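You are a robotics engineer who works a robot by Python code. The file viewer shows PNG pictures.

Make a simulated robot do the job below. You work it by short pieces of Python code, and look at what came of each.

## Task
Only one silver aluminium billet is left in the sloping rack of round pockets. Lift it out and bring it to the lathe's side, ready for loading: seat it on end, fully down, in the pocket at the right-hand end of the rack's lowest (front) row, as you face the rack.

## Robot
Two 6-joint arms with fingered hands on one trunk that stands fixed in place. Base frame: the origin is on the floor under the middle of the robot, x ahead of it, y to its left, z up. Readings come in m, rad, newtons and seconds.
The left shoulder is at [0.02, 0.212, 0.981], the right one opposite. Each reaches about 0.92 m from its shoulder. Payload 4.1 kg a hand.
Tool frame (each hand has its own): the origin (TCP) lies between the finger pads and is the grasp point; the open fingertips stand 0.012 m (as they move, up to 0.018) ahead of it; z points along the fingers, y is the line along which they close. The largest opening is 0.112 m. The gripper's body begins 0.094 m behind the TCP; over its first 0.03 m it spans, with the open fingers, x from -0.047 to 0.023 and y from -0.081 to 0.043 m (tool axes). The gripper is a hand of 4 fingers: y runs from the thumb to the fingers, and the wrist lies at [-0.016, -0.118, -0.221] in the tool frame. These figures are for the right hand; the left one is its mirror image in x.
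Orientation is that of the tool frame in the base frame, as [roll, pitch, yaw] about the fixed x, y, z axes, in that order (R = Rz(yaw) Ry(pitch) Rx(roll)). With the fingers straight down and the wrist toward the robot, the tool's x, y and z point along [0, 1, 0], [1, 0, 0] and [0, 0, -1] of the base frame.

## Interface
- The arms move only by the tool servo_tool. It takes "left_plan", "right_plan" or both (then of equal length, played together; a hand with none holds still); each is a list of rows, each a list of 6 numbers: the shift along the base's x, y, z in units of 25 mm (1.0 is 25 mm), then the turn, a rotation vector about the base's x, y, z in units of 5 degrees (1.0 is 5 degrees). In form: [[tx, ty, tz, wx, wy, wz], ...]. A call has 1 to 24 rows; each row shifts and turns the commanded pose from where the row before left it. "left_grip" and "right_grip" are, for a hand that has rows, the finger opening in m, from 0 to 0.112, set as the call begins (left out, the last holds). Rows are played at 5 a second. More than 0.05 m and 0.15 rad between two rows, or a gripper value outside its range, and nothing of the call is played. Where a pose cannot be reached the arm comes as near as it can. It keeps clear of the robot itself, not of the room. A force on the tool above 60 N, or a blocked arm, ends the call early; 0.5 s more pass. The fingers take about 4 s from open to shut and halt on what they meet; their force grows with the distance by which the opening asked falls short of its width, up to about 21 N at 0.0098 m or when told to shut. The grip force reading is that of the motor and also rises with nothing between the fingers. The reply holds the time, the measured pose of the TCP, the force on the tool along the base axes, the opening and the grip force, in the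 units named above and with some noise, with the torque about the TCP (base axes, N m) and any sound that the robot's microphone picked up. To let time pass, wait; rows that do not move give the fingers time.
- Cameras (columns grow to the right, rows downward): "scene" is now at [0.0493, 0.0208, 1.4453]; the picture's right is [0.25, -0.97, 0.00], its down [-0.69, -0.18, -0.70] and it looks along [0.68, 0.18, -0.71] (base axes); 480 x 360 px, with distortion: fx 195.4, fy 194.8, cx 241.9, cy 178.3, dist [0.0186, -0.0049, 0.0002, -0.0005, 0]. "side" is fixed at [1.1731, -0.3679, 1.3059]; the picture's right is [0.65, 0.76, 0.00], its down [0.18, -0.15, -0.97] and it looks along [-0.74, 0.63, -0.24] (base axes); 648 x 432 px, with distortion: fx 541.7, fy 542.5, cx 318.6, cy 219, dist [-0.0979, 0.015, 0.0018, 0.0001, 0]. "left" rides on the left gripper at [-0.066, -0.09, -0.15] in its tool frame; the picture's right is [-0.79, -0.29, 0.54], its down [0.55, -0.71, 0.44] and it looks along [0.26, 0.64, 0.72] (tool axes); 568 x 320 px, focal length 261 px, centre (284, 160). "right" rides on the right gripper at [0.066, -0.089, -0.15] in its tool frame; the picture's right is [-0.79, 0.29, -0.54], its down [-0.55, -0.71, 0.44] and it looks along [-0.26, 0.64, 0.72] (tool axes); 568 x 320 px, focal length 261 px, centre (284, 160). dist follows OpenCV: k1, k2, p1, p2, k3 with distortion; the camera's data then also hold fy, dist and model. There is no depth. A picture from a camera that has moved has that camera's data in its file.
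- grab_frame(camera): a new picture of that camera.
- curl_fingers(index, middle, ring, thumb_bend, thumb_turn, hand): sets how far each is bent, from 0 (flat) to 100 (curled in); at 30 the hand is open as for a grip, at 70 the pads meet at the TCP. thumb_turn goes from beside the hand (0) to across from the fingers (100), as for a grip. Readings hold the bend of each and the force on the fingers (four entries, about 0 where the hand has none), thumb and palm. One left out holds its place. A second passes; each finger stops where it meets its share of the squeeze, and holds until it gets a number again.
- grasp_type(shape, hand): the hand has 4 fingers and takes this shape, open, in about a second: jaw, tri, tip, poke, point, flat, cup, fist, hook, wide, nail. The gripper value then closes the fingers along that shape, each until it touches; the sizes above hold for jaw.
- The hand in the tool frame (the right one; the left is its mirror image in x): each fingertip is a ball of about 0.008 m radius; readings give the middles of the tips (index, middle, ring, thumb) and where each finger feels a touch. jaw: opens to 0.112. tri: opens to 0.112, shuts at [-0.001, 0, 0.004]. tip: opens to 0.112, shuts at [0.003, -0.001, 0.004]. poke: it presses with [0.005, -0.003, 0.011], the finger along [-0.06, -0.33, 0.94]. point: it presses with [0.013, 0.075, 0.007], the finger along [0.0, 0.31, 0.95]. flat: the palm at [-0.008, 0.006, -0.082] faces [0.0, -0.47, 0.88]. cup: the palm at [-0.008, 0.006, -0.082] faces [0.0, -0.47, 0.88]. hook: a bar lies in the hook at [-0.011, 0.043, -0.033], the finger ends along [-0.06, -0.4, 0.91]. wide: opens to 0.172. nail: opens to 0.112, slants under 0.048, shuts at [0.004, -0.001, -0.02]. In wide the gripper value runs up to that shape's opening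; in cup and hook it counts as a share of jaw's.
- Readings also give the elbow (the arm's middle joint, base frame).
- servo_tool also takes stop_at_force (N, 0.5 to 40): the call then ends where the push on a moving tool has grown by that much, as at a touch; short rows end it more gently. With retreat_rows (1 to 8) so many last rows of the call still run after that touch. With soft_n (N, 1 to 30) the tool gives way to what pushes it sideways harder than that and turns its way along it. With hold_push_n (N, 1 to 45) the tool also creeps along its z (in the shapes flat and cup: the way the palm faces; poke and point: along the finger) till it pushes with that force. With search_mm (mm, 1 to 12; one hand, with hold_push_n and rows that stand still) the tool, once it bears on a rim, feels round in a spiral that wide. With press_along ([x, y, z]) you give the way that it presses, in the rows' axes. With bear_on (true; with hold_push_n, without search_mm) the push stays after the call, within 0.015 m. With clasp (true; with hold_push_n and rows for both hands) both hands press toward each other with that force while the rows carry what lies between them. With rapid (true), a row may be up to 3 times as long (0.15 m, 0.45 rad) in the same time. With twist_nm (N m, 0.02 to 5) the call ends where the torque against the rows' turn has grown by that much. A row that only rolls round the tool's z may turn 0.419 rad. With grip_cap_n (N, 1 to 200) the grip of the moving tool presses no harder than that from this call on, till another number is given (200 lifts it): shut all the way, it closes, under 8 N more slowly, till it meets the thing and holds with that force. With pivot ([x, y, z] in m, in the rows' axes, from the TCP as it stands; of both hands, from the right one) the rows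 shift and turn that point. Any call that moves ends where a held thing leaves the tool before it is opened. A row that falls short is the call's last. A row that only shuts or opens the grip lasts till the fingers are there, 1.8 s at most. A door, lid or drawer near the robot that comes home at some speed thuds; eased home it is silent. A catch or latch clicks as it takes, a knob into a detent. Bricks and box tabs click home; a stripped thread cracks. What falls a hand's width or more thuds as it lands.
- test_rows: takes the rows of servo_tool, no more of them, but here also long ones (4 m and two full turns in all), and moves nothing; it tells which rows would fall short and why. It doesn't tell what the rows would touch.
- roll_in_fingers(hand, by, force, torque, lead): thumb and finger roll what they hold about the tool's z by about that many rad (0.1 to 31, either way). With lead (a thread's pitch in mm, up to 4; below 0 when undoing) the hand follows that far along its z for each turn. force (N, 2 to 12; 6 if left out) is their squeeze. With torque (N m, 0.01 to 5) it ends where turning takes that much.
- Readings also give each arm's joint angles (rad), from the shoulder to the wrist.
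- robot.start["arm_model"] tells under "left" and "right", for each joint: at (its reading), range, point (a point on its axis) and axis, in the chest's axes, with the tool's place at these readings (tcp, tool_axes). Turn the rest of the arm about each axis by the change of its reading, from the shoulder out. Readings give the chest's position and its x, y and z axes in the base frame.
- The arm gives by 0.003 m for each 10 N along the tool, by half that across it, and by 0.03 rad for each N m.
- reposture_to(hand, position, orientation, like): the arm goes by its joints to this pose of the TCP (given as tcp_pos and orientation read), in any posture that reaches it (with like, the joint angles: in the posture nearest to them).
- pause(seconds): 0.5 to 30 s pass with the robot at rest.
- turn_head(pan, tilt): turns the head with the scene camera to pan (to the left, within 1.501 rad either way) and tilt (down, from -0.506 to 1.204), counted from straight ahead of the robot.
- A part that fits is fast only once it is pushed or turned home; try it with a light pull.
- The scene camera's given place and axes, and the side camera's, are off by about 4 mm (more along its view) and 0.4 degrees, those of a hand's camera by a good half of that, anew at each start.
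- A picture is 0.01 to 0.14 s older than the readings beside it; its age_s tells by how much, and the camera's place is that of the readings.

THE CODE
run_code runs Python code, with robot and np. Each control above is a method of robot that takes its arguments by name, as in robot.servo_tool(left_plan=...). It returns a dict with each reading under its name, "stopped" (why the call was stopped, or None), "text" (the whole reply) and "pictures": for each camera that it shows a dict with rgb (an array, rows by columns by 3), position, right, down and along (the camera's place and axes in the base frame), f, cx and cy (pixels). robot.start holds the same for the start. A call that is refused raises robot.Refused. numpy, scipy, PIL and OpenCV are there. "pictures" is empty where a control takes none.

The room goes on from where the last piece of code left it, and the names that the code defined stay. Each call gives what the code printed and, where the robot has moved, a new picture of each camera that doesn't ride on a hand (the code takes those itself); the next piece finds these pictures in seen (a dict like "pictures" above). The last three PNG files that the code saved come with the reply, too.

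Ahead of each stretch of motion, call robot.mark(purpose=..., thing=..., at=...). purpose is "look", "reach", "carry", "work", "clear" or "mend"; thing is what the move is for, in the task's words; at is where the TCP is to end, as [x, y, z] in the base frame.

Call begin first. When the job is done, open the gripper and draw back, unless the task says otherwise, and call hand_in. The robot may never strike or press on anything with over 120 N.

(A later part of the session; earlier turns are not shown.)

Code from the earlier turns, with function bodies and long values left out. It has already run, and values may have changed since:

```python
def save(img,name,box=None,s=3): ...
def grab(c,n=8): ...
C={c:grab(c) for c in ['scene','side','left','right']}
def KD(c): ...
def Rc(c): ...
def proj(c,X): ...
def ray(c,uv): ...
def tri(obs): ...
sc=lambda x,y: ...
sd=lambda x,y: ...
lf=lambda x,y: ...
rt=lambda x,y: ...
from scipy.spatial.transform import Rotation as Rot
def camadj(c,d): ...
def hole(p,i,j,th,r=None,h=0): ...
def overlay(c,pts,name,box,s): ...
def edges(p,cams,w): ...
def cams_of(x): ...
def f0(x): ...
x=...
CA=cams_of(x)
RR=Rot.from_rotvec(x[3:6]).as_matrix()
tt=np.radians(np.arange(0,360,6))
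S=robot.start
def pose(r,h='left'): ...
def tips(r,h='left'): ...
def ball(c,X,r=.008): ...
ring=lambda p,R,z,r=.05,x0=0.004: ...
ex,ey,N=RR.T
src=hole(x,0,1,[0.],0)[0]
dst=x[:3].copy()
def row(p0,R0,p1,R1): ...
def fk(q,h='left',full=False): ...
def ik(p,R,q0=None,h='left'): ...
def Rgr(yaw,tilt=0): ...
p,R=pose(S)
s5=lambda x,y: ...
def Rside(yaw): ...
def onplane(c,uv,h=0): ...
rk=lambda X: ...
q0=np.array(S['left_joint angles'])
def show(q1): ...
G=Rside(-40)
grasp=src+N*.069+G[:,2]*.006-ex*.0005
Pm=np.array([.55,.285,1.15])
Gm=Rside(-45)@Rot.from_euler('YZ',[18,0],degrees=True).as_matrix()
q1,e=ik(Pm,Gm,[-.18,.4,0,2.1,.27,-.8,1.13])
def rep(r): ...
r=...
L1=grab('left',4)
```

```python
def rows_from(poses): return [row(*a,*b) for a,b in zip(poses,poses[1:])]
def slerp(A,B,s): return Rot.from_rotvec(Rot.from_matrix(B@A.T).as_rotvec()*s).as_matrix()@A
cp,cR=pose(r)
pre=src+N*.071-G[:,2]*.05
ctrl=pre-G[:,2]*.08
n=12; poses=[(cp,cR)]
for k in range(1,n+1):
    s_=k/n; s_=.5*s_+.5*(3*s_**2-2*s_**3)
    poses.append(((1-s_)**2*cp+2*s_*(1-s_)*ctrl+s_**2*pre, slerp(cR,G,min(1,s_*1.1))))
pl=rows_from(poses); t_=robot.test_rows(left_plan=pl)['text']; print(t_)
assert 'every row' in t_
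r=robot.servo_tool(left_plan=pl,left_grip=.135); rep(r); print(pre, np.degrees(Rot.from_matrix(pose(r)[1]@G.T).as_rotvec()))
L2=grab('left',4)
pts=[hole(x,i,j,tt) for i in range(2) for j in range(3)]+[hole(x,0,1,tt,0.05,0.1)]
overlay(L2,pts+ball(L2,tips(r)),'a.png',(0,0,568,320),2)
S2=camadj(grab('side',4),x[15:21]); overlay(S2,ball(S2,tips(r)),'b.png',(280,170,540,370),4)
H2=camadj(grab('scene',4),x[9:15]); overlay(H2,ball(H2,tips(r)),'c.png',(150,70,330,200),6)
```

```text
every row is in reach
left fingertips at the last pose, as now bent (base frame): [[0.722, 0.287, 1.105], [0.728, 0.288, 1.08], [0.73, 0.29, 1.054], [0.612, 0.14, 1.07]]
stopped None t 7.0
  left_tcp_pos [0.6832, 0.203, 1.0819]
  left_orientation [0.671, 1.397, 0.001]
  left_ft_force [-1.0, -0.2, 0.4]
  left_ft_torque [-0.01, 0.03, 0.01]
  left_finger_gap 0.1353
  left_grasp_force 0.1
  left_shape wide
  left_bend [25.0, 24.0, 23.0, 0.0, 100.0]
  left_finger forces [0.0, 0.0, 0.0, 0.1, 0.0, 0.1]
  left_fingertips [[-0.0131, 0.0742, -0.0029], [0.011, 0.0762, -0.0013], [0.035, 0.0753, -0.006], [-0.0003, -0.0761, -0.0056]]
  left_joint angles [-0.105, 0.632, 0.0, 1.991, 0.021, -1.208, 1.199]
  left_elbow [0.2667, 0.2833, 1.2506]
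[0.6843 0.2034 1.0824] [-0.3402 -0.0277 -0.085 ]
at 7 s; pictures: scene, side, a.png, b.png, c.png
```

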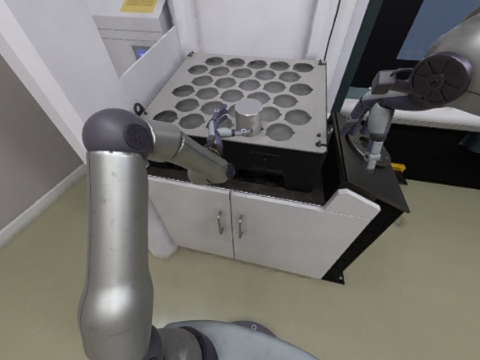

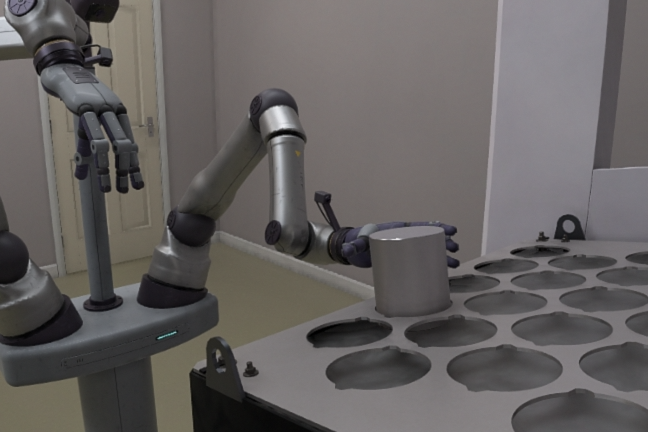

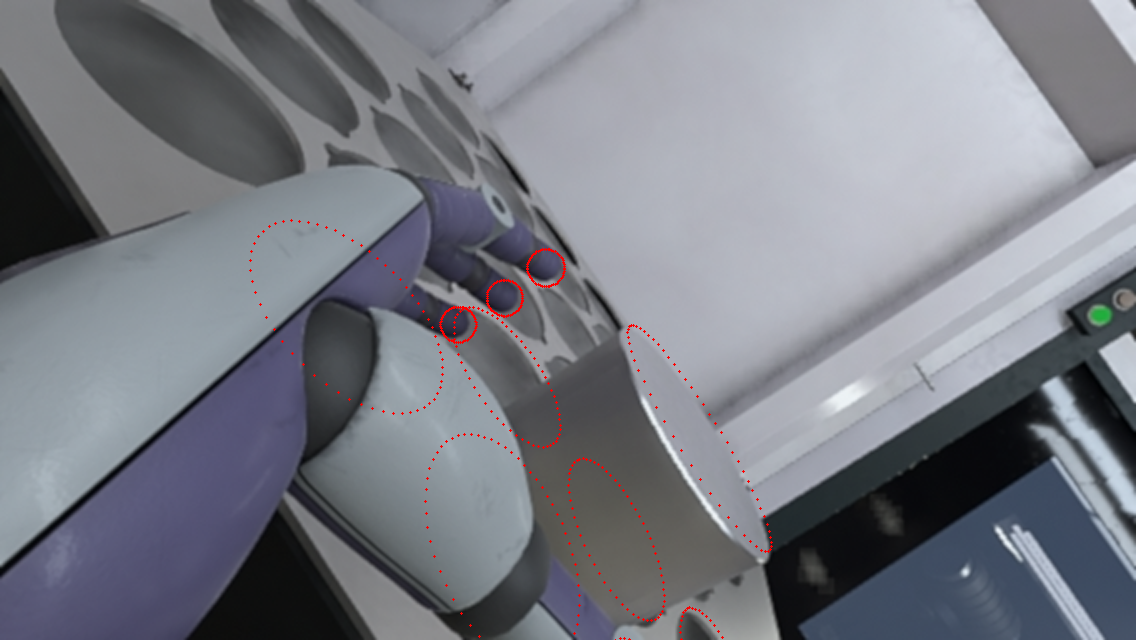

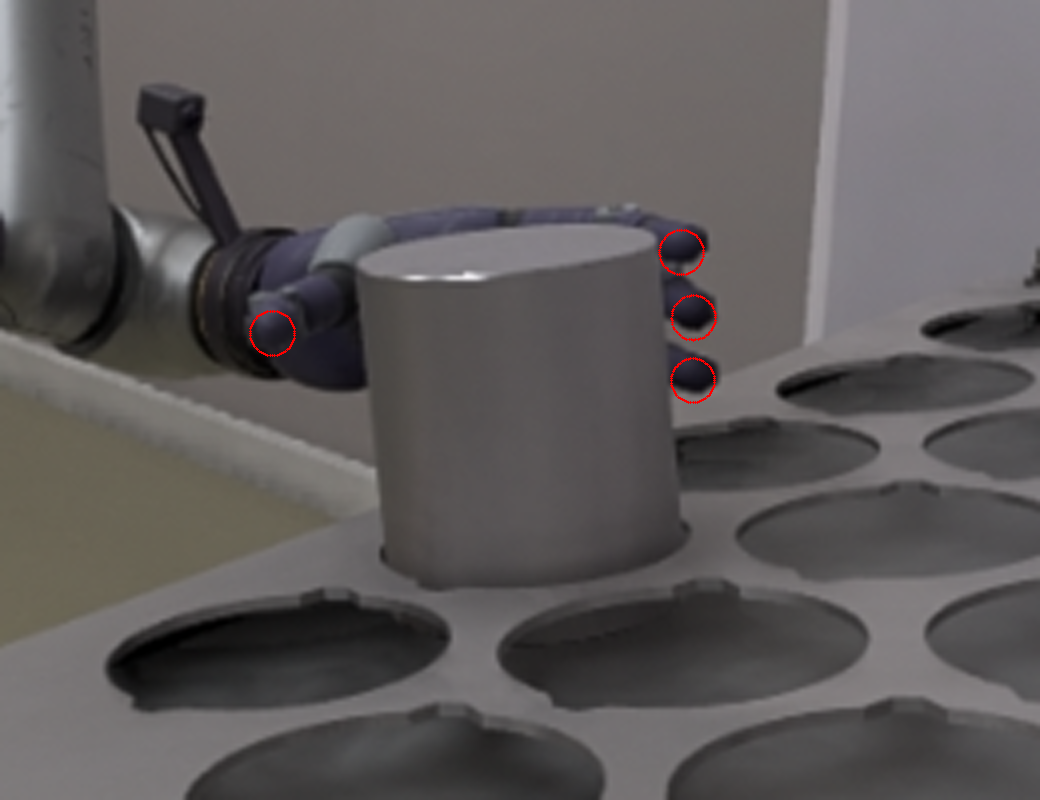

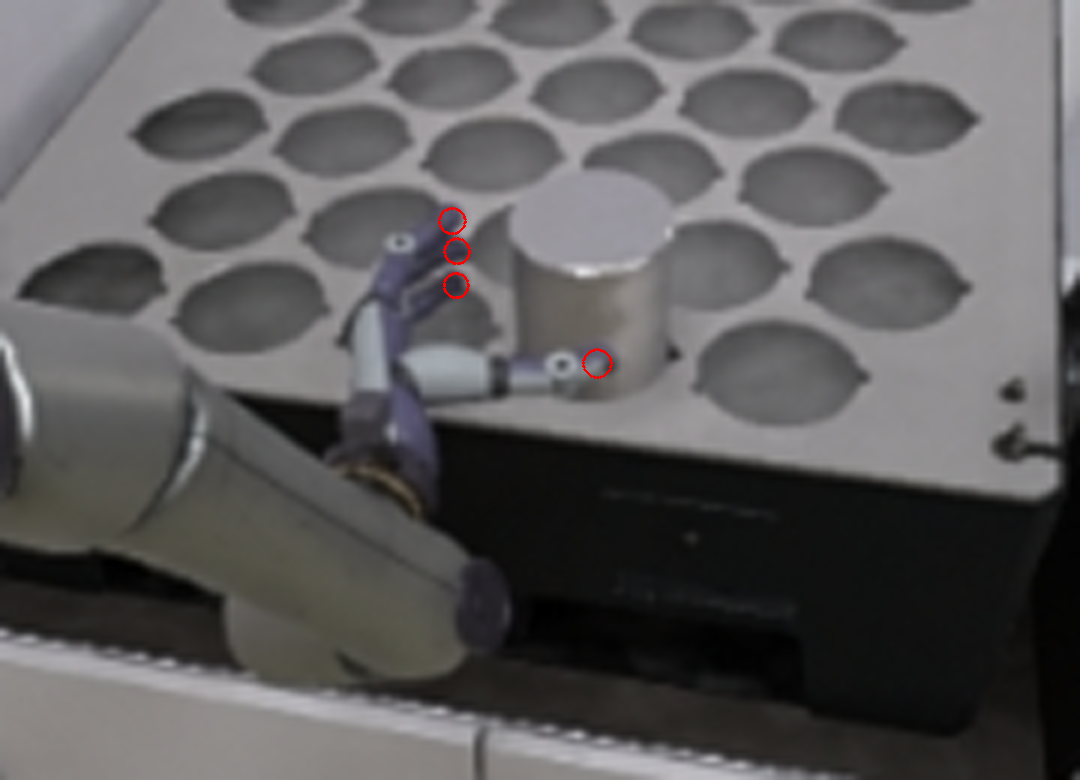

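```python
grasp=src+N*.067+G[:,2]*.007-G[:,1]*.0015
def line(r,p1,R1,n):
    cp,cR=pose(r); ps=[(cp,cR)]
    for k in range(1,n+1):
        s_=k/n; s_=.4*s_+.6*(3*s_**2-2*s_**3); ps.append((cp+(p1-cp)*s_,slerp(cR,R1,s_)))
    return rows_from(ps)
robot.mark(purpose='reach',thing='silver aluminium billet',at=grasp.tolist())
r=robot.servo_tool(left_plan=line(r,grasp,G,6)); rep(r)
if np.linalg.norm(r['left_ft_force'])<4:
    r=robot.servo_tool(left_plan=[[0]*6]*8,left_grip=0.0); rep(r)
def look(r,extra=[]):
    global L2,S2,H2
    L2=grab('left',4); overlay(L2,extra,'a.png',(0,0,568,320),2)
    S2=camadj(grab('side',6),x[15:21]); overlay(S2,extra,'b.png',(250,150,510,370),4)
    H2=camadj(grab('scene',6),x[9:15]); overlay(H2,extra,'c.png',(190,60,330,170),8)
look(r,[hole(x,0,1,tt,0.05,0.1)]); Lg=L2; rg=r
```

```text
stopped None t 8.6
  left_tcp_pos [0.7274, 0.1656, 1.086]
  left_orientation [0.731, 1.398, 0.058]
  left_ft_force [0.3, 0.8, 0.3]
  left_ft_torque [-0.01, -0.01, 0.0]
  left_finger_gap 0.1353
  left_grasp_force 0.0
  left_shape wide
  left_bend [25.0, 24.0, 23.0, 0.0, 100.0]
  left_finger forces [0.0, 0.0, 0.0, 0.1, 0.0, 0.0]
  left_fingertips [[-0.0131, 0.0742, -0.0029], [0.011, 0.0762, -0.0013], [0.035, 0.0753, -0.006], [-0.0003, -0.0761, -0.0056]]
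  left_joint angles [-0.169, 0.726, 0.0, 1.792, 0.093, -1.101, 1.148]
  left_elbow [0.2889, 0.2569, 1.2351]
stopped None t 12.0
  left_tcp_pos [0.7273, 0.1661, 1.0863]
  left_orientation [0.731, 1.398, 0.058]
  left_ft_force [-0.9, 0.1, -0.3]
  left_mean force [-0.11, 0.57, 0.03]
  left_ft_torque [0.04, -0.05, 0.0]
  left_finger_gap 0.0993
  left_grasp_force 20.9
  left_shape wide
  left_bend [32.0, 36.0, 35.0, 35.0, 98.0]
  left_finger forces [12.2, 6.7, 4.6, 0.1, 24.2, 0.1]
  left_fingertips [[-0.0124, 0.0611, 0.0043], [0.0118, 0.0562, 0.004], [0.0327, 0.0564, -0.0002], [-0.0007, -0.0548, 0.0042]]
  left_touch [[-0.0121, 0.0498, -0.0191], [0.0112, 0.0517, 0.0022], [0.0339, 0.0508, -0.0019], [-0.0014, -0.0462, -0.0214]]
  left_joint angles [-0.168, 0.724, 0.0, 1.792, 0.091, -1.101, 1.147]
  left_elbow [0.2889, 0.2569, 1.2351]
at 12 s; pictures: scene, side, a.png, b.png, c.png
```

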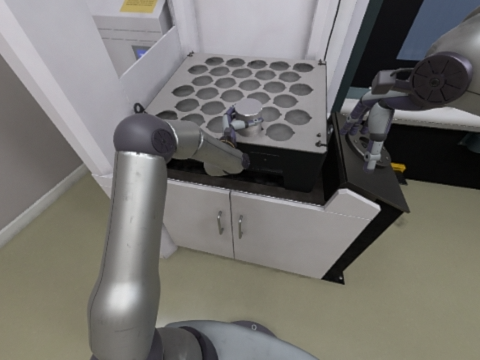

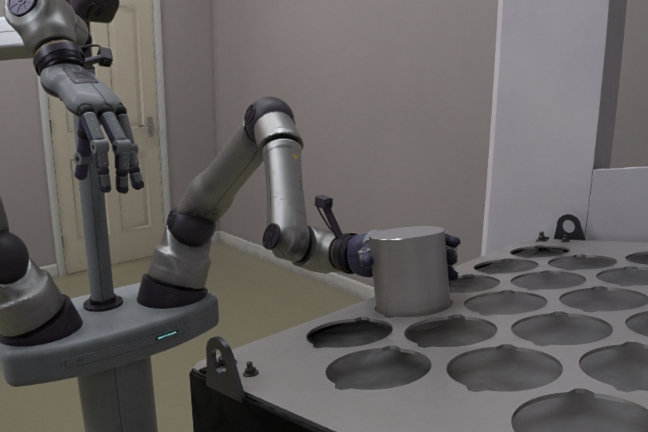

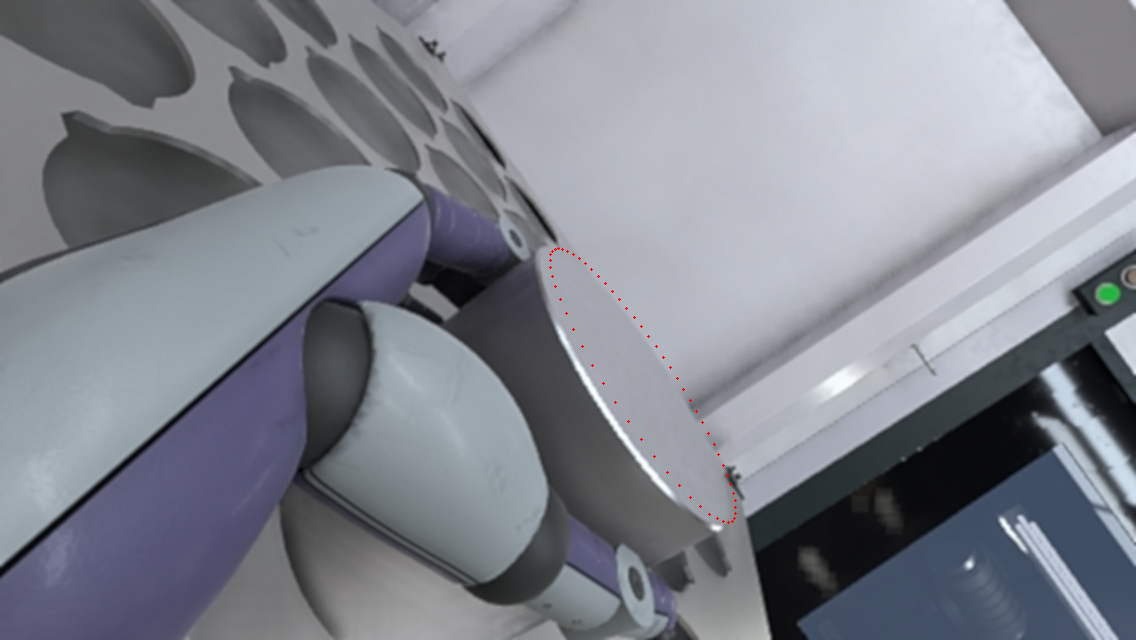

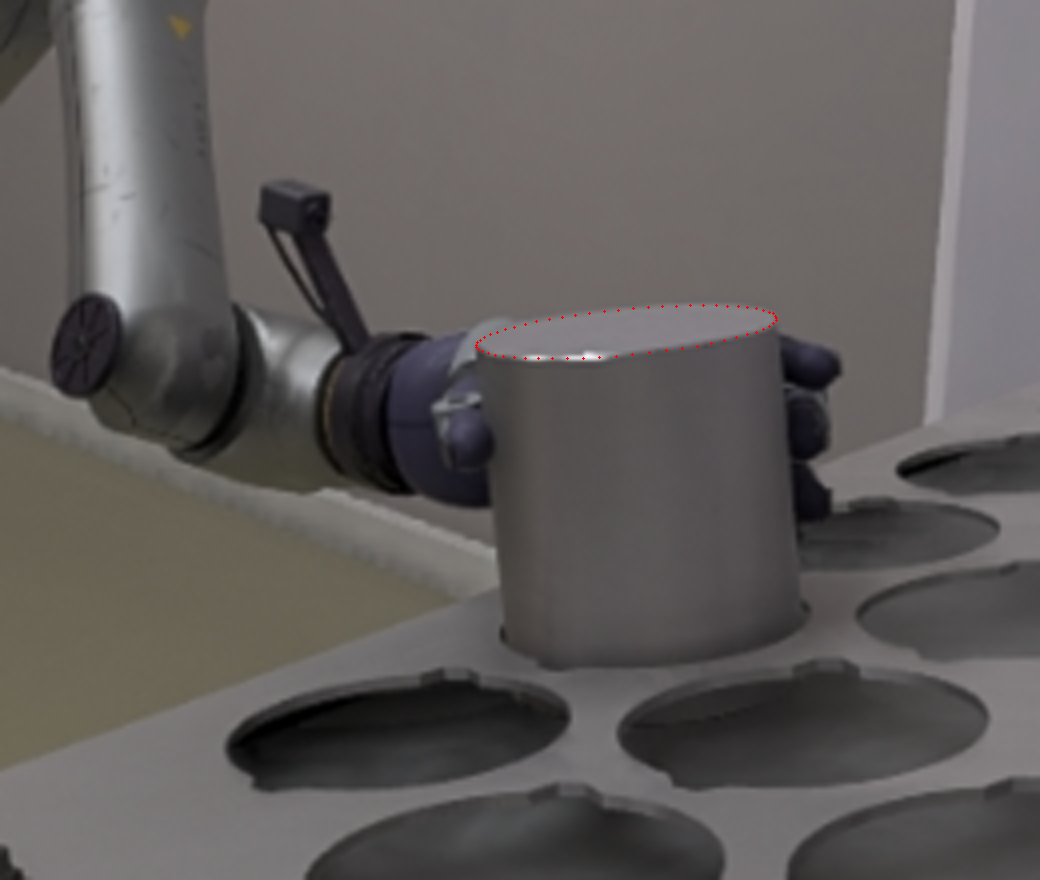

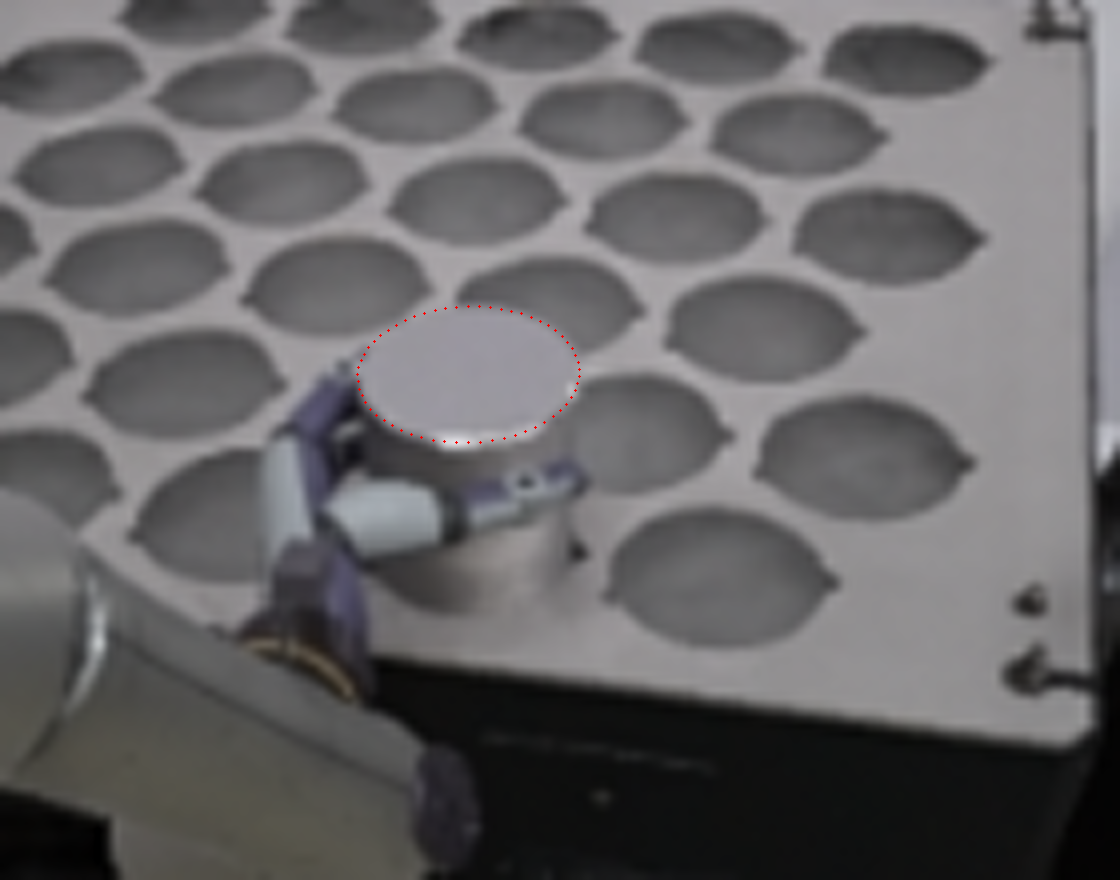

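```python
pg,Rg0=pose(rg)
place=pg+(dst-src)
robot.mark(purpose='carry',thing='silver aluminium billet',at=place.tolist())
mv=lambda d:list(np.r_[np.asarray(d)/.025,0,0,0])
r=robot.servo_tool(left_plan=[mv(N*d) for d in (.002,.003,.004,.005,.004,.002)]); rep(r)
p,R=pose(r); d=(p-pg)@RR; print(d,np.degrees(Rot.from_matrix(R@Rg0.T).as_rotvec()))
look(r,[hole(x,0,1,tt,0.05,0.1)+p-pg])
```

```text
stopped None t 13.6
  left_tcp_pos [0.7238, 0.1682, 1.1006]
  left_orientation [0.686, 1.396, 0.014]
  left_ft_force [-0.9, -0.2, -19.3]
  left_ft_torque [-0.24, -0.11, -0.02]
  left_finger_gap 0.0991
  left_grasp_force 21.3
  left_shape wide
  left_bend [32.0, 36.0, 35.0, 35.0, 100.0]
  left_finger forces [12.2, 5.8, 3.0, 0.1, 24.3, 0.0]
  left_fingertips [[-0.0124, 0.0611, 0.0043], [0.011, 0.0551, 0.0045], [0.0327, 0.0564, -0.0002], [0.009, -0.055, 0.003]]
  left_touch [[-0.0123, 0.0505, -0.0182], [0.01, 0.0502, 0.0016], [0.0339, 0.0508, -0.0032], [0.0046, -0.0468, -0.0217]]
  left_joint angles [-0.18, 0.693, 0.0, 1.794, 0.106, -1.072, 1.143]
  left_elbow [0.2809, 0.2597, 1.2446]
[-0.0009  0.0022  0.0147] [-0.4414 -0.1305  0.0185]
at 14 s; pictures: scene, side, a.png, b.png, c.png
```

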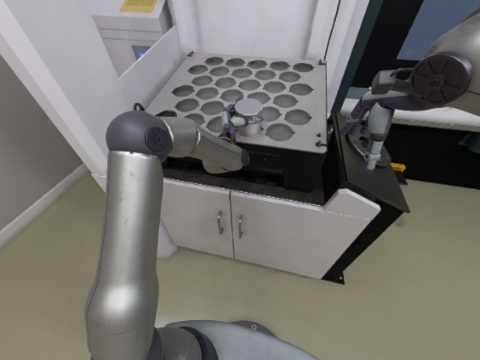

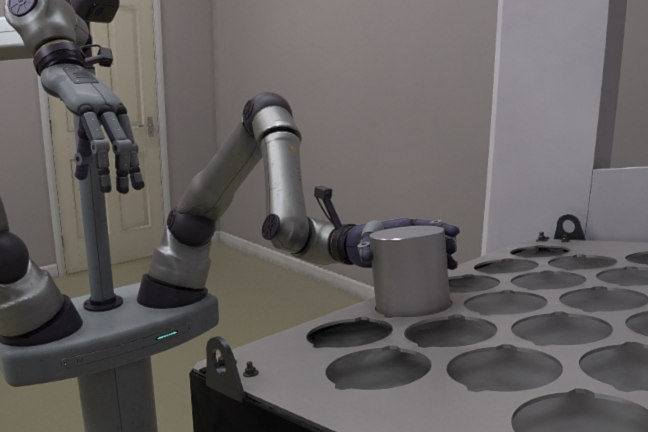

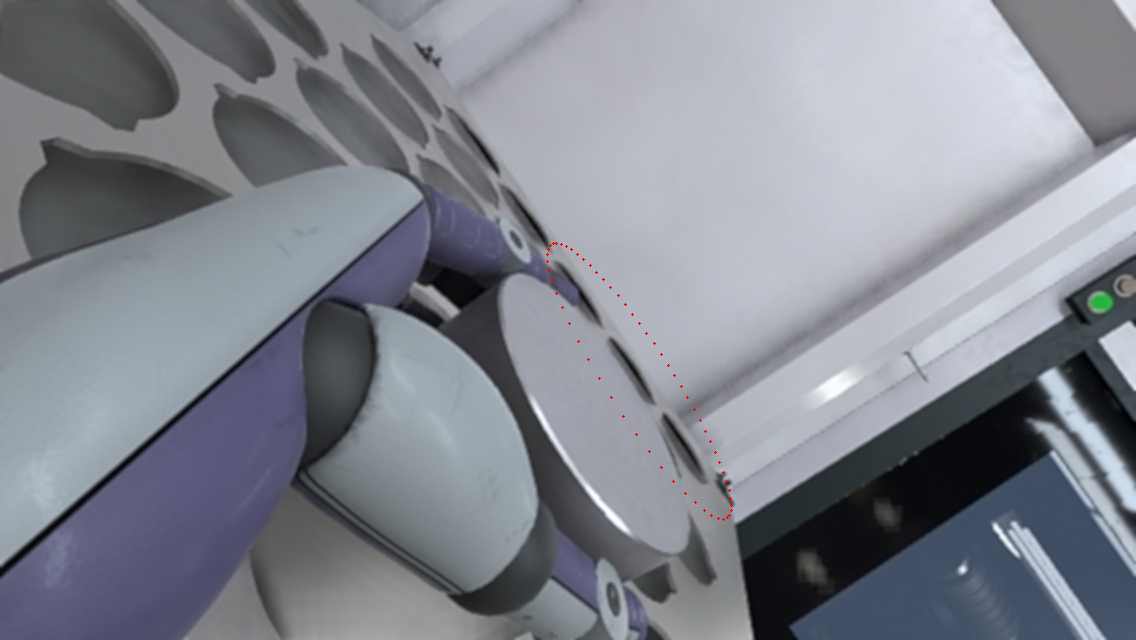

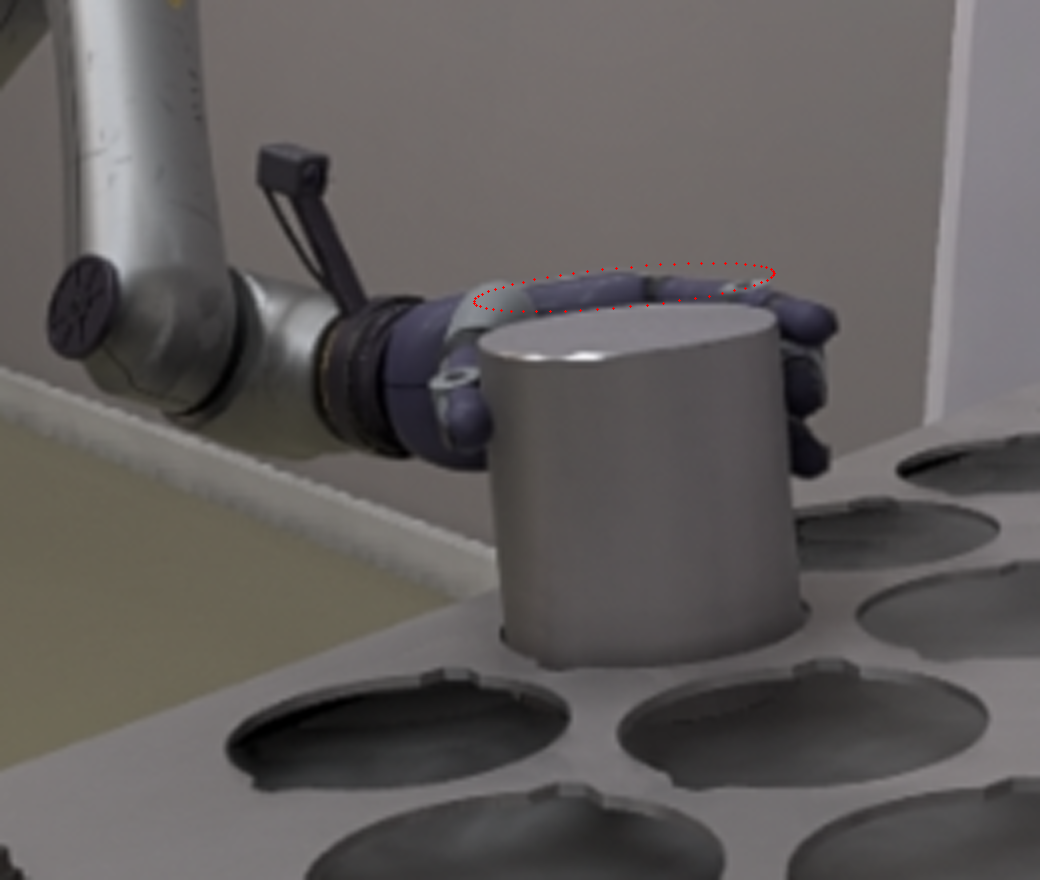

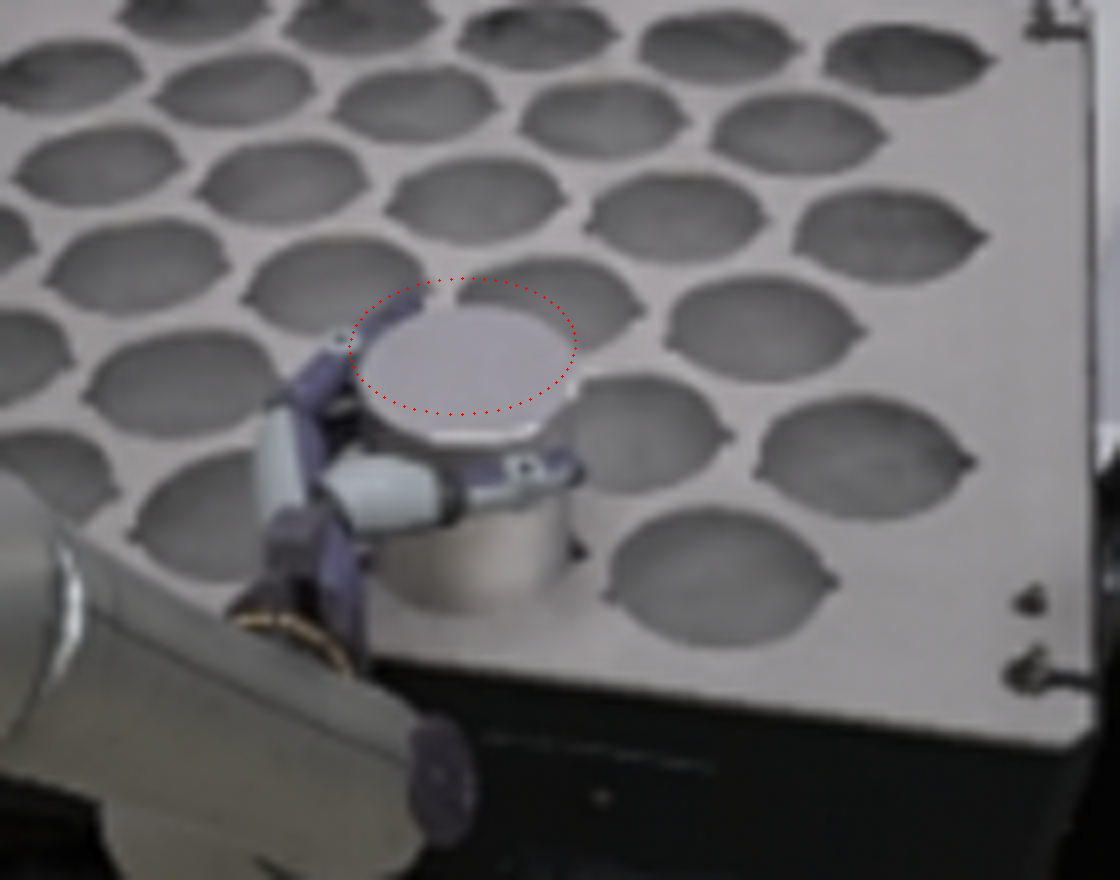

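```python
r=robot.pause(seconds=0.6); print(r['left_mean force'] if 'left_mean force' in r else r['left_ft_force'], r['left_ft_torque'], r['left_tcp_pos'], r['left_finger forces'])
im=np.clip((C['side']['img']/255)**0.55*300,0,255).astype(np.uint8); save(im,'a.png',(295,235,585,360),5)
PALM={'right':np.array([-.008,.006,-.082]),'left':np.array([.008,.006,-.082])}
nt=np.array([0,-.47,.88]);nt/=np.linalg.norm(nt); ft=np.array([0,nt[2],-nt[1]])
def palmR(h,gam,pitch=0):
    f=np.cos(np.radians(gam))*ex+np.sin(np.radians(gam))*ey; l=np.cross(N,f)
    n=l if h=='right' else -l
    f=np.cos(np.radians(pitch))*f-np.sin(np.radians(pitch))*N
    return np.c_[np.cross(f,n),f,n]@np.c_[np.cross(ft,nt),ft,nt].T
def palmpose(h,c,gam,gap=0,fo=0.0,pitch=0):
    R=palmR(h,gam,pitch); pp=c-(R@nt)*(.05+gap)-(R@ft)*fo
    return pp-R@PALM[h],R
for gam in (0,10,20):
  for h in ('left','right'):
    q=[-.18,.61,0,2.1,.27,-1.37,1.13]; print(gam,h)
    for c,gap in [(src+N*.06,.03),(src+N*.06,0),(src+N*.11,0),(dst+N*.11,0),(dst+N*.06,0),(dst+N*.06,.04)]:
        P_,R_=palmpose(h,c,gam,gap); q,e=ik(P_,R_,q,h); f=fk(q,h,True); print('   ',q.round(2),round(e,4),'elbow',f[2][3].round(2),'wrist',rk(f[2][5]).round(3),'flange',rk(f[2][6]).round(3))
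```

```text
[-0.94, -0.86, -20.17] [-0.24, -0.15, -0.02] [0.7242, 0.167, 1.1017] [12.3, 5.7, 3.0, 0.0, 24.4, 0.1]
0 left
    [ 0.04  0.77  0.    1.6  -0.62 -0.92  1.59] 0.0 elbow [0.3  0.31 1.2 ] wrist [-0.175  0.268  0.052] flange [-0.112  0.238  0.052]
    [-0.01  0.78  0.    1.61 -0.55 -0.91  1.54] 0.0 elbow [0.31 0.29 1.21] wrist [-0.175  0.238  0.052] flange [-0.112  0.208  0.052]
    [-0.05  0.7   0.    1.61 -0.54 -0.83  1.57] 0.0 elbow [0.29 0.29 1.23] wrist [-0.175  0.238  0.102] flange [-0.112  0.208  0.102]
    [-0.28  0.79  0.    1.53 -0.23 -0.77  1.34] 0.0 elbow [0.3  0.22 1.23] wrist [-0.175  0.114  0.102] flange [-0.112  0.085  0.102]
    [-0.24  0.88  0.    1.53 -0.26 -0.87  1.35] 0.0 elbow [0.32 0.21 1.2 ] wrist [-0.175  0.114  0.052] flange [-0.112  0.085  0.052]
    [-0.17  0.84  0.    1.57 -0.35 -0.88  1.41] 0.0 elbow [0.32 0.24 1.21] wrist [-0.175  0.154  0.052] flange [-0.112  0.125  0.052]
0 right
    [-0.53  1.12  0.    1.15  0.05 -0.69  1.15] 0.0 elbow [ 0.32 -0.09  1.16] wrist [-0.175 -0.021  0.052] flange [-0.112  0.008  0.052]
    [-0.57  1.17  0.    1.05  0.12 -0.65  1.09] 0.0 elbow [ 0.32 -0.07  1.15] wrist [-0.175  0.009  0.052] flange [-0.112  0.038  0.052]
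    [-0.6   1.09  0.    1.03  0.2  -0.56  1.02] 0.0 elbow [ 0.31 -0.08  1.18] wrist [-0.175  0.009  0.102] flange [-0.112  0.038  0.102]
    [-0.42  0.9   0.    1.38 -0.11 -0.71  1.27] 0.0 elbow [ 0.31 -0.16  1.22] wrist [-0.175 -0.114  0.102] flange [-0.112 -0.085  0.102]
    [-0.39  0.99  0.    1.38 -0.15 -0.8   1.29] 0.0 elbow [ 0.33 -0.16  1.19] wrist [-0.175 -0.114  0.052] flange [-0.112 -0.085  0.052]
    [-0.32  0.94  0.    1.45 -0.24 -0.83  1.35] 0.0 elbow [ 0.33 -0.18  1.19] wrist [-0.175 -0.154  0.052] flange [-0.112 -0.125  0.052]
10 left
    [-0.03  0.75  0.    1.67 -0.3  -0.95  1.38] 0.0 elbow [0.3  0.29 1.22] wrist [-0.198  0.235  0.052] flange [-0.13   0.217  0.052]
    [-0.09  0.78  0.    1.64 -0.24 -0.93  1.34] 0.0 elbow [0.3  0.27 1.22] wrist [-0.193  0.206  0.052] flange [-0.125  0.188  0.052]
    [-0.12  0.68  0.    1.63 -0.21 -0.84  1.34] 0.0 elbow [0.28 0.27 1.24] wrist [-0.193  0.206  0.102] flange [-0.125  0.188  0.102]
    [-0.34  0.79  0.    1.51  0.09 -0.82  1.12] 0.0 elbow [0.29 0.2  1.24] wrist [-0.193  0.082  0.102] flange [-0.125  0.064  0.102]
    [-0.31  0.88  0.    1.52  0.04 -0.91  1.16] 0.0 elbow [0.32 0.19 1.21] wrist [-0.193  0.082  0.052] flange [-0.125  0.064  0.052]
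    [-0.24  0.83  0.    1.61 -0.04 -0.95  1.21] 0.0 elbow [0.31 0.22 1.22] wrist [-0.199  0.122  0.052] flange [-0.132  0.104  0.052]
10 right
    [-0.46  1.13  0.    1.13 -0.32 -0.65  1.44] 0.0 elbow [ 0.33 -0.11  1.15] wrist [-0.147 -0.049  0.052] flange [-0.09  -0.009  0.052]
    [-0.51  1.17  0.    1.07 -0.25 -0.62  1.39] 0.0 elbow [ 0.33 -0.09  1.15] wrist [-0.153 -0.02   0.052] flange [-0.095  0.02   0.052]
    [-0.54  1.09  0.    1.07 -0.22 -0.54  1.38] 0.0 elbow [ 0.32 -0.09  1.17] wrist [-0.153 -0.02   0.102] flange [-0.095  0.02   0.102]
    [-0.35  0.91  0.    1.37 -0.48 -0.7   1.55] 0.0 elbow [ 0.32 -0.18  1.21] wrist [-0.153 -0.143  0.102] flange [-0.095 -0.103  0.102]
    [-0.32  0.99  0.    1.37 -0.49 -0.78  1.53] 0.0 elbow [ 0.33 -0.17  1.18] wrist [-0.153 -0.143  0.052] flange [-0.095 -0.103  0.052]
    [-0.25  0.97  0.    1.38 -0.59 -0.79  1.6 ] 0.0 elbow [ 0.34 -0.2   1.18] wrist [-0.146 -0.183  0.052] flange [-0.088 -0.142  0.052]
20 left
    [-0.1   0.75  0.    1.69 -0.01 -1.01  1.21] 0.0 elbow [0.3  0.27 1.22] wrist [-0.214  0.199  0.052] flange [-0.144  0.193  0.052]
    [-0.16  0.79  0.    1.62  0.05 -0.98  1.17] 0.0 elbow [0.3  0.25 1.22] wrist [-0.204  0.171  0.052] flange [-0.134  0.165  0.052]
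    [-0.19  0.69  0.    1.62  0.1  -0.88  1.13] 0.0 elbow [0.28 0.25 1.25] wrist [-0.204  0.171  0.102] flange [-0.134  0.165  0.102]
    [-0.4   0.82  0.    1.46  0.37 -0.89  0.92] 0.0 elbow [0.29 0.18 1.23] wrist [-0.204  0.048  0.102] flange [-0.134  0.042  0.102]
    [-0.37  0.91  0.    1.47  0.3  -0.98  0.99] 0.0 elbow [0.31 0.17 1.21] wrist [-0.204  0.048  0.052] flange [-0.134  0.042  0.052]
    [-0.31  0.84  0.    1.6   0.23 -1.03  1.05] 0.0 elbow [0.31 0.2  1.22] wrist [-0.218  0.085  0.052] flange [-0.148  0.079  0.052]
20 right
    [-0.39  1.18  0.    1.04 -0.75 -0.65  1.79] 0.0 elbow [ 0.35 -0.12  1.13] wrist [-0.115 -0.072  0.052] flange [-0.066 -0.023  0.052]
    [-0.44  1.2   0.    1.04 -0.67 -0.63  1.73] 0.0 elbow [ 0.34 -0.1   1.13] wrist [-0.125 -0.044  0.052] flange [-0.076  0.005  0.052]
    [-0.47  1.12  0.    1.05 -0.69 -0.56  1.77] 0.0 elbow [ 0.33 -0.11  1.16] wrist [-0.125 -0.044  0.102] flange [-0.076  0.005  0.102]
    [-0.28  0.95  0.    1.3  -0.87 -0.73  1.86] 0.0 elbow [ 0.33 -0.19  1.19] wrist [-0.125 -0.167  0.102] flange [-0.076 -0.118  0.102]
    [-0.25  1.03  0.    1.29 -0.85 -0.79  1.8 ] 0.0 elbow [ 0.35 -0.19  1.16] wrist [-0.125 -0.167  0.052] flange [-0.076 -0.118  0.052]
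    [-0.18  1.03  0.    1.23 -0.97 -0.8   1.9 ] 0.0 elbow [ 0.35 -0.21  1.15] wrist [-0.112 -0.205  0.052] flange [-0.062 -0.156  0.052]
at 14 s; pictures: scene, side, a.png
```

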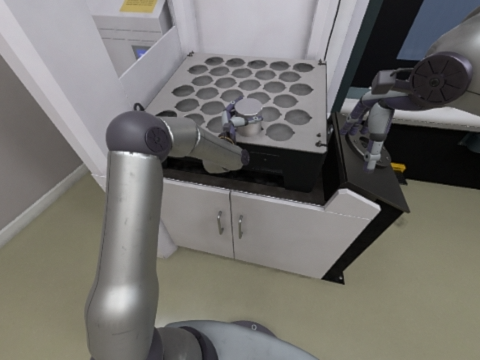

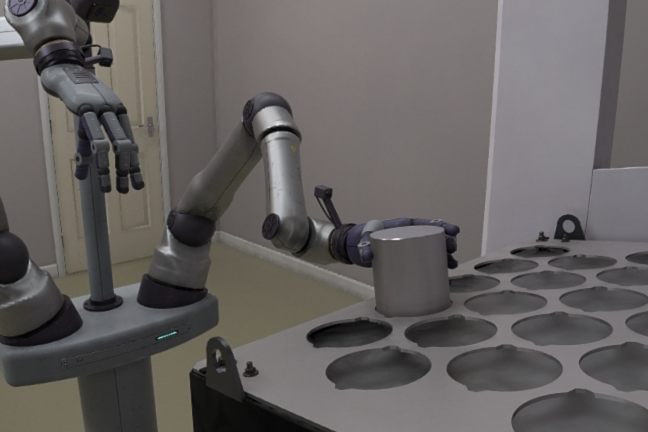

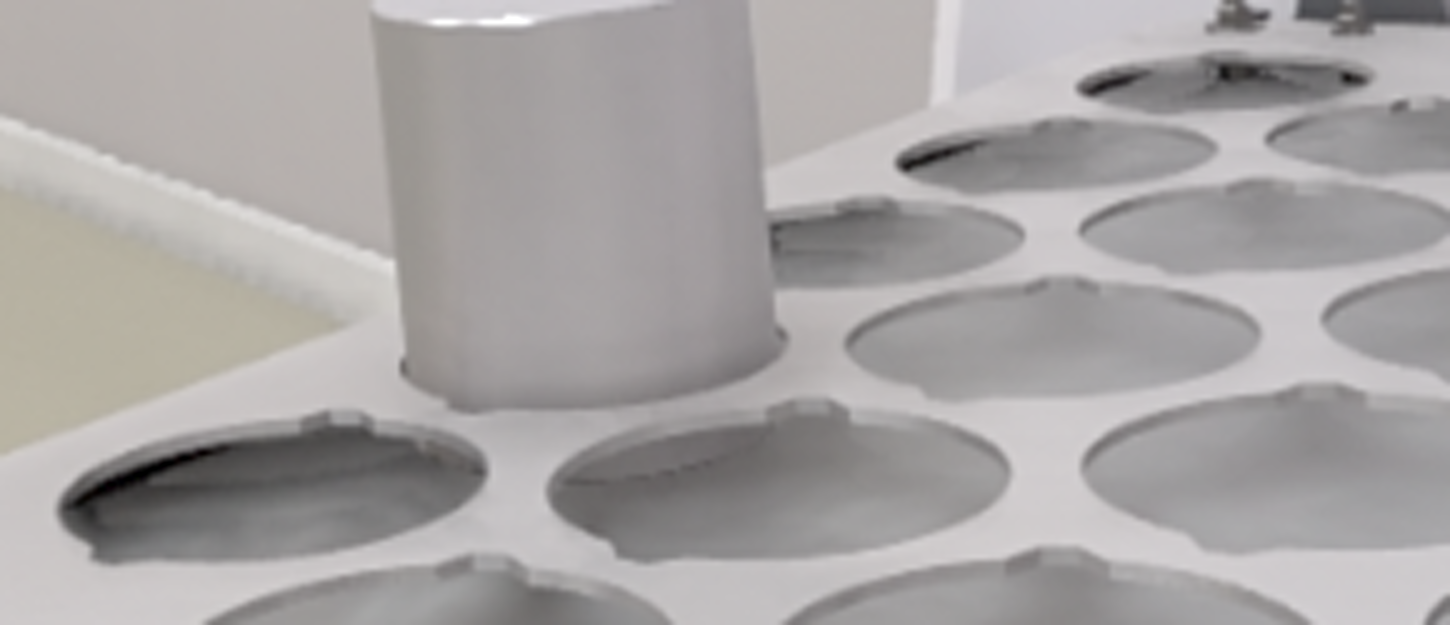

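```python
for u,v in [(570,483),(650,478),(720,458)]:
    uv=(295+(u+.5)/5-.5,235+(v+.5)/5-.5)
    hs=np.arange(0,-.06,-.0005); dd=[np.linalg.norm((rk(onplane(CA['side'],uv,h))-rk(src))[:2]) for h in hs]
    print([round(float(h),4) for h,d in zip(hs,dd) if d<.05][:1],min(dd))
qr0=np.array(r['right_joint angles'])
def showr(q1):
    for s_ in np.linspace(0,1,6):
        a,b,pts,_=fk(qr0+(q1-qr0)*s_,'right',full=True)
        box=np.array([[xx,yy,zz] for xx in(-.052,.053) for yy,zz in ((-.057,-.142),(-.057,-.09),(.126,-.015),(.04,-.11))])@b.T+a
        print('  ',round(s_,1),a,'wrist',pts[5].round(2),'maxx',box[:,0].max().round(3),'minz',box[:,2].min().round(3),'maxy',box[:,1].max().round(3))
for c,gam,gap,pit in [(src+N*.13-ex*.06,0,.12,15),(src+N*.11-ex*.03,5,.10,8)]:
    P_,R_=palmpose('right',c,gam,gap,pitch=pit); q1,e=ik(P_,R_,[-.4,1,0,1.3,0,-.7,1.2],'right'); print(P_,q1,e); showr(q1)
```

```text
[-0.0205] 0.008914464053661126
[-0.021] 0.012888089701528087
[-0.02] 0.03217198602610536
[0.6903 0.0764 1.1416] [-0.5088  0.6971  0.      1.5549  0.2071 -0.4586  1.1243] 6.459512384304183e-13
   0.0 [ 0.4448 -0.1286  1.1871] wrist [ 0.33 -0.17  1.41] maxx 0.578 minz 1.202 maxy -0.054
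   0.2 [ 0.4897 -0.0371  1.1682] wrist [ 0.37 -0.14  1.37] maxx 0.623 minz 1.174 maxy 0.028
   0.4 [0.5345 0.0358 1.161 ] wrist [ 0.41 -0.12  1.32] maxx 0.665 minz 1.154 maxy 0.078
   0.6 [0.5842 0.0817 1.1597] wrist [ 0.44 -0.1   1.26] maxx 0.709 minz 1.136 maxy 0.09
   0.8 [0.6384 0.0955 1.1559] wrist [ 0.47 -0.08  1.2 ] maxx 0.76 minz 1.113 maxy 0.065
   1.0 [0.6903 0.0764 1.1416] wrist [ 0.49 -0.07  1.14] maxx 0.801 minz 1.081 maxy 0.021
[0.7281 0.1008 1.1323] [-0.4563  0.8519  0.      1.4227 -0.1393 -0.5507  1.3512] 1.3200098124149835e-10
   0.0 [ 0.4448 -0.1286  1.1871] wrist [ 0.33 -0.17  1.41] maxx 0.578 minz 1.202 maxy -0.054
   0.2 [ 0.5104 -0.0389  1.1714] wrist [ 0.38 -0.14  1.37] maxx 0.642 minz 1.183 maxy 0.023
   0.4 [0.5711 0.0347 1.1615] wrist [ 0.43 -0.11  1.31] maxx 0.7 minz 1.163 maxy 0.073
   0.6 [0.6287 0.0851 1.1548] wrist [ 0.48 -0.09  1.25] maxx 0.753 minz 1.141 maxy 0.093
   0.8 [0.6824 0.1075 1.1468] wrist [ 0.51 -0.07  1.19] maxx 0.802 minz 1.116 maxy 0.081
   1.0 [0.7281 0.1008 1.1323] wrist [ 0.54 -0.06  1.11] maxx 0.842 minz 1.078 maxy 0.041
at 14 s; pictures: none, as the robot has not moved
```

```python
P_,R_=palmpose('right',src+N*.125-ex*.06,0,.13,pitch=12); q1,e=ik(P_,R_,[-.4,1,0,1.3,0,-.7,1.2],'right'); print(P_,q1,e)
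def rep2(r,keys=('tcp_pos','ft_force','mean force','ft_torque','finger_gap','finger forces','touch','bend')):
    print('stopped',r['stopped'],'t',r['t'], {k:r[k] for k in r if not k.startswith(('left_','right_')) and k not in('stopped','t','text','pictures','chest position','chest axes','head pan, tilt')})
    for h in ('left','right'):
        for k in keys:
            if h+'_'+k in r: print(' ',h,k,r[h+'_'+k])
robot.mark(purpose='mend',thing='silver aluminium billet',at=palmpose('right',src+N*.06,5)[0].tolist())
r=robot.grasp_type(shape='flat',hand='right')
r=robot.reposture_to(hand='right',position=P_.tolist(),orientation=Rot.from_matrix(R_).as_euler('xyz').tolist(),like=q1.tolist()); rep2(r); print(r['right_fingertips'],r['right_joint angles'])
L2=grab('left',4); R2=grab('right',4); save(np.vstack([L2['rgb'],R2['rgb']]),'a.png',None,2)
S2=camadj(grab('side',6),x[15:21]); save(S2['rgb'],'b.png',(130,130,480,370),4)
H2=camadj(grab('scene',6),x[9:15]); save(H2['rgb'],'c.png',(200,50,380,190),7)
```

```text
[0.6912 0.0665 1.1384] [-0.4848  0.7012  0.      1.6099  0.1035 -0.5578  1.1922] 1.4906354756720104e-15
stopped None t 17.7 {}
  left tcp_pos [0.724, 0.1671, 1.102]
  left ft_force [-1.3, -0.4, -19.0]
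  left ft_torque [-0.23, -0.12, 0.0]
  left finger_gap 0.0991
  left finger forces [12.1, 5.6, 3.0, 0.1, 24.4, 0.1]
  left touch [[-0.012, 0.0502, -0.0177], [0.0111, 0.0495, 0.0017], [0.034, 0.0515, -0.0028], [0.0041, -0.0468, -0.0211]]
  left bend [32.0, 36.0, 35.0, 35.0, 100.0]
  right tcp_pos [0.6919, 0.0665, 1.1381]
  right ft_force [0.2, -0.2, 0.4]
  right ft_torque [0.05, -0.03, -0.02]
  right finger_gap 0.0001
  right finger forces [0.0, 0.0, 0.1, 0.0, 0.1, 0.0]
  right bend [0.0, 0.0, 0.0, 32.0, 0.0]
[[0.0177, 0.1081, -0.029], [-0.0111, 0.1178, -0.0222], [-0.0399, 0.1078, -0.0266], [0.0451, 0.0616, -0.051]] [-0.487, 0.698, 0.0, 1.614, 0.112, -0.562, 1.185]
at 18 s; pictures: scene, side, a.png, b.png, c.png
```

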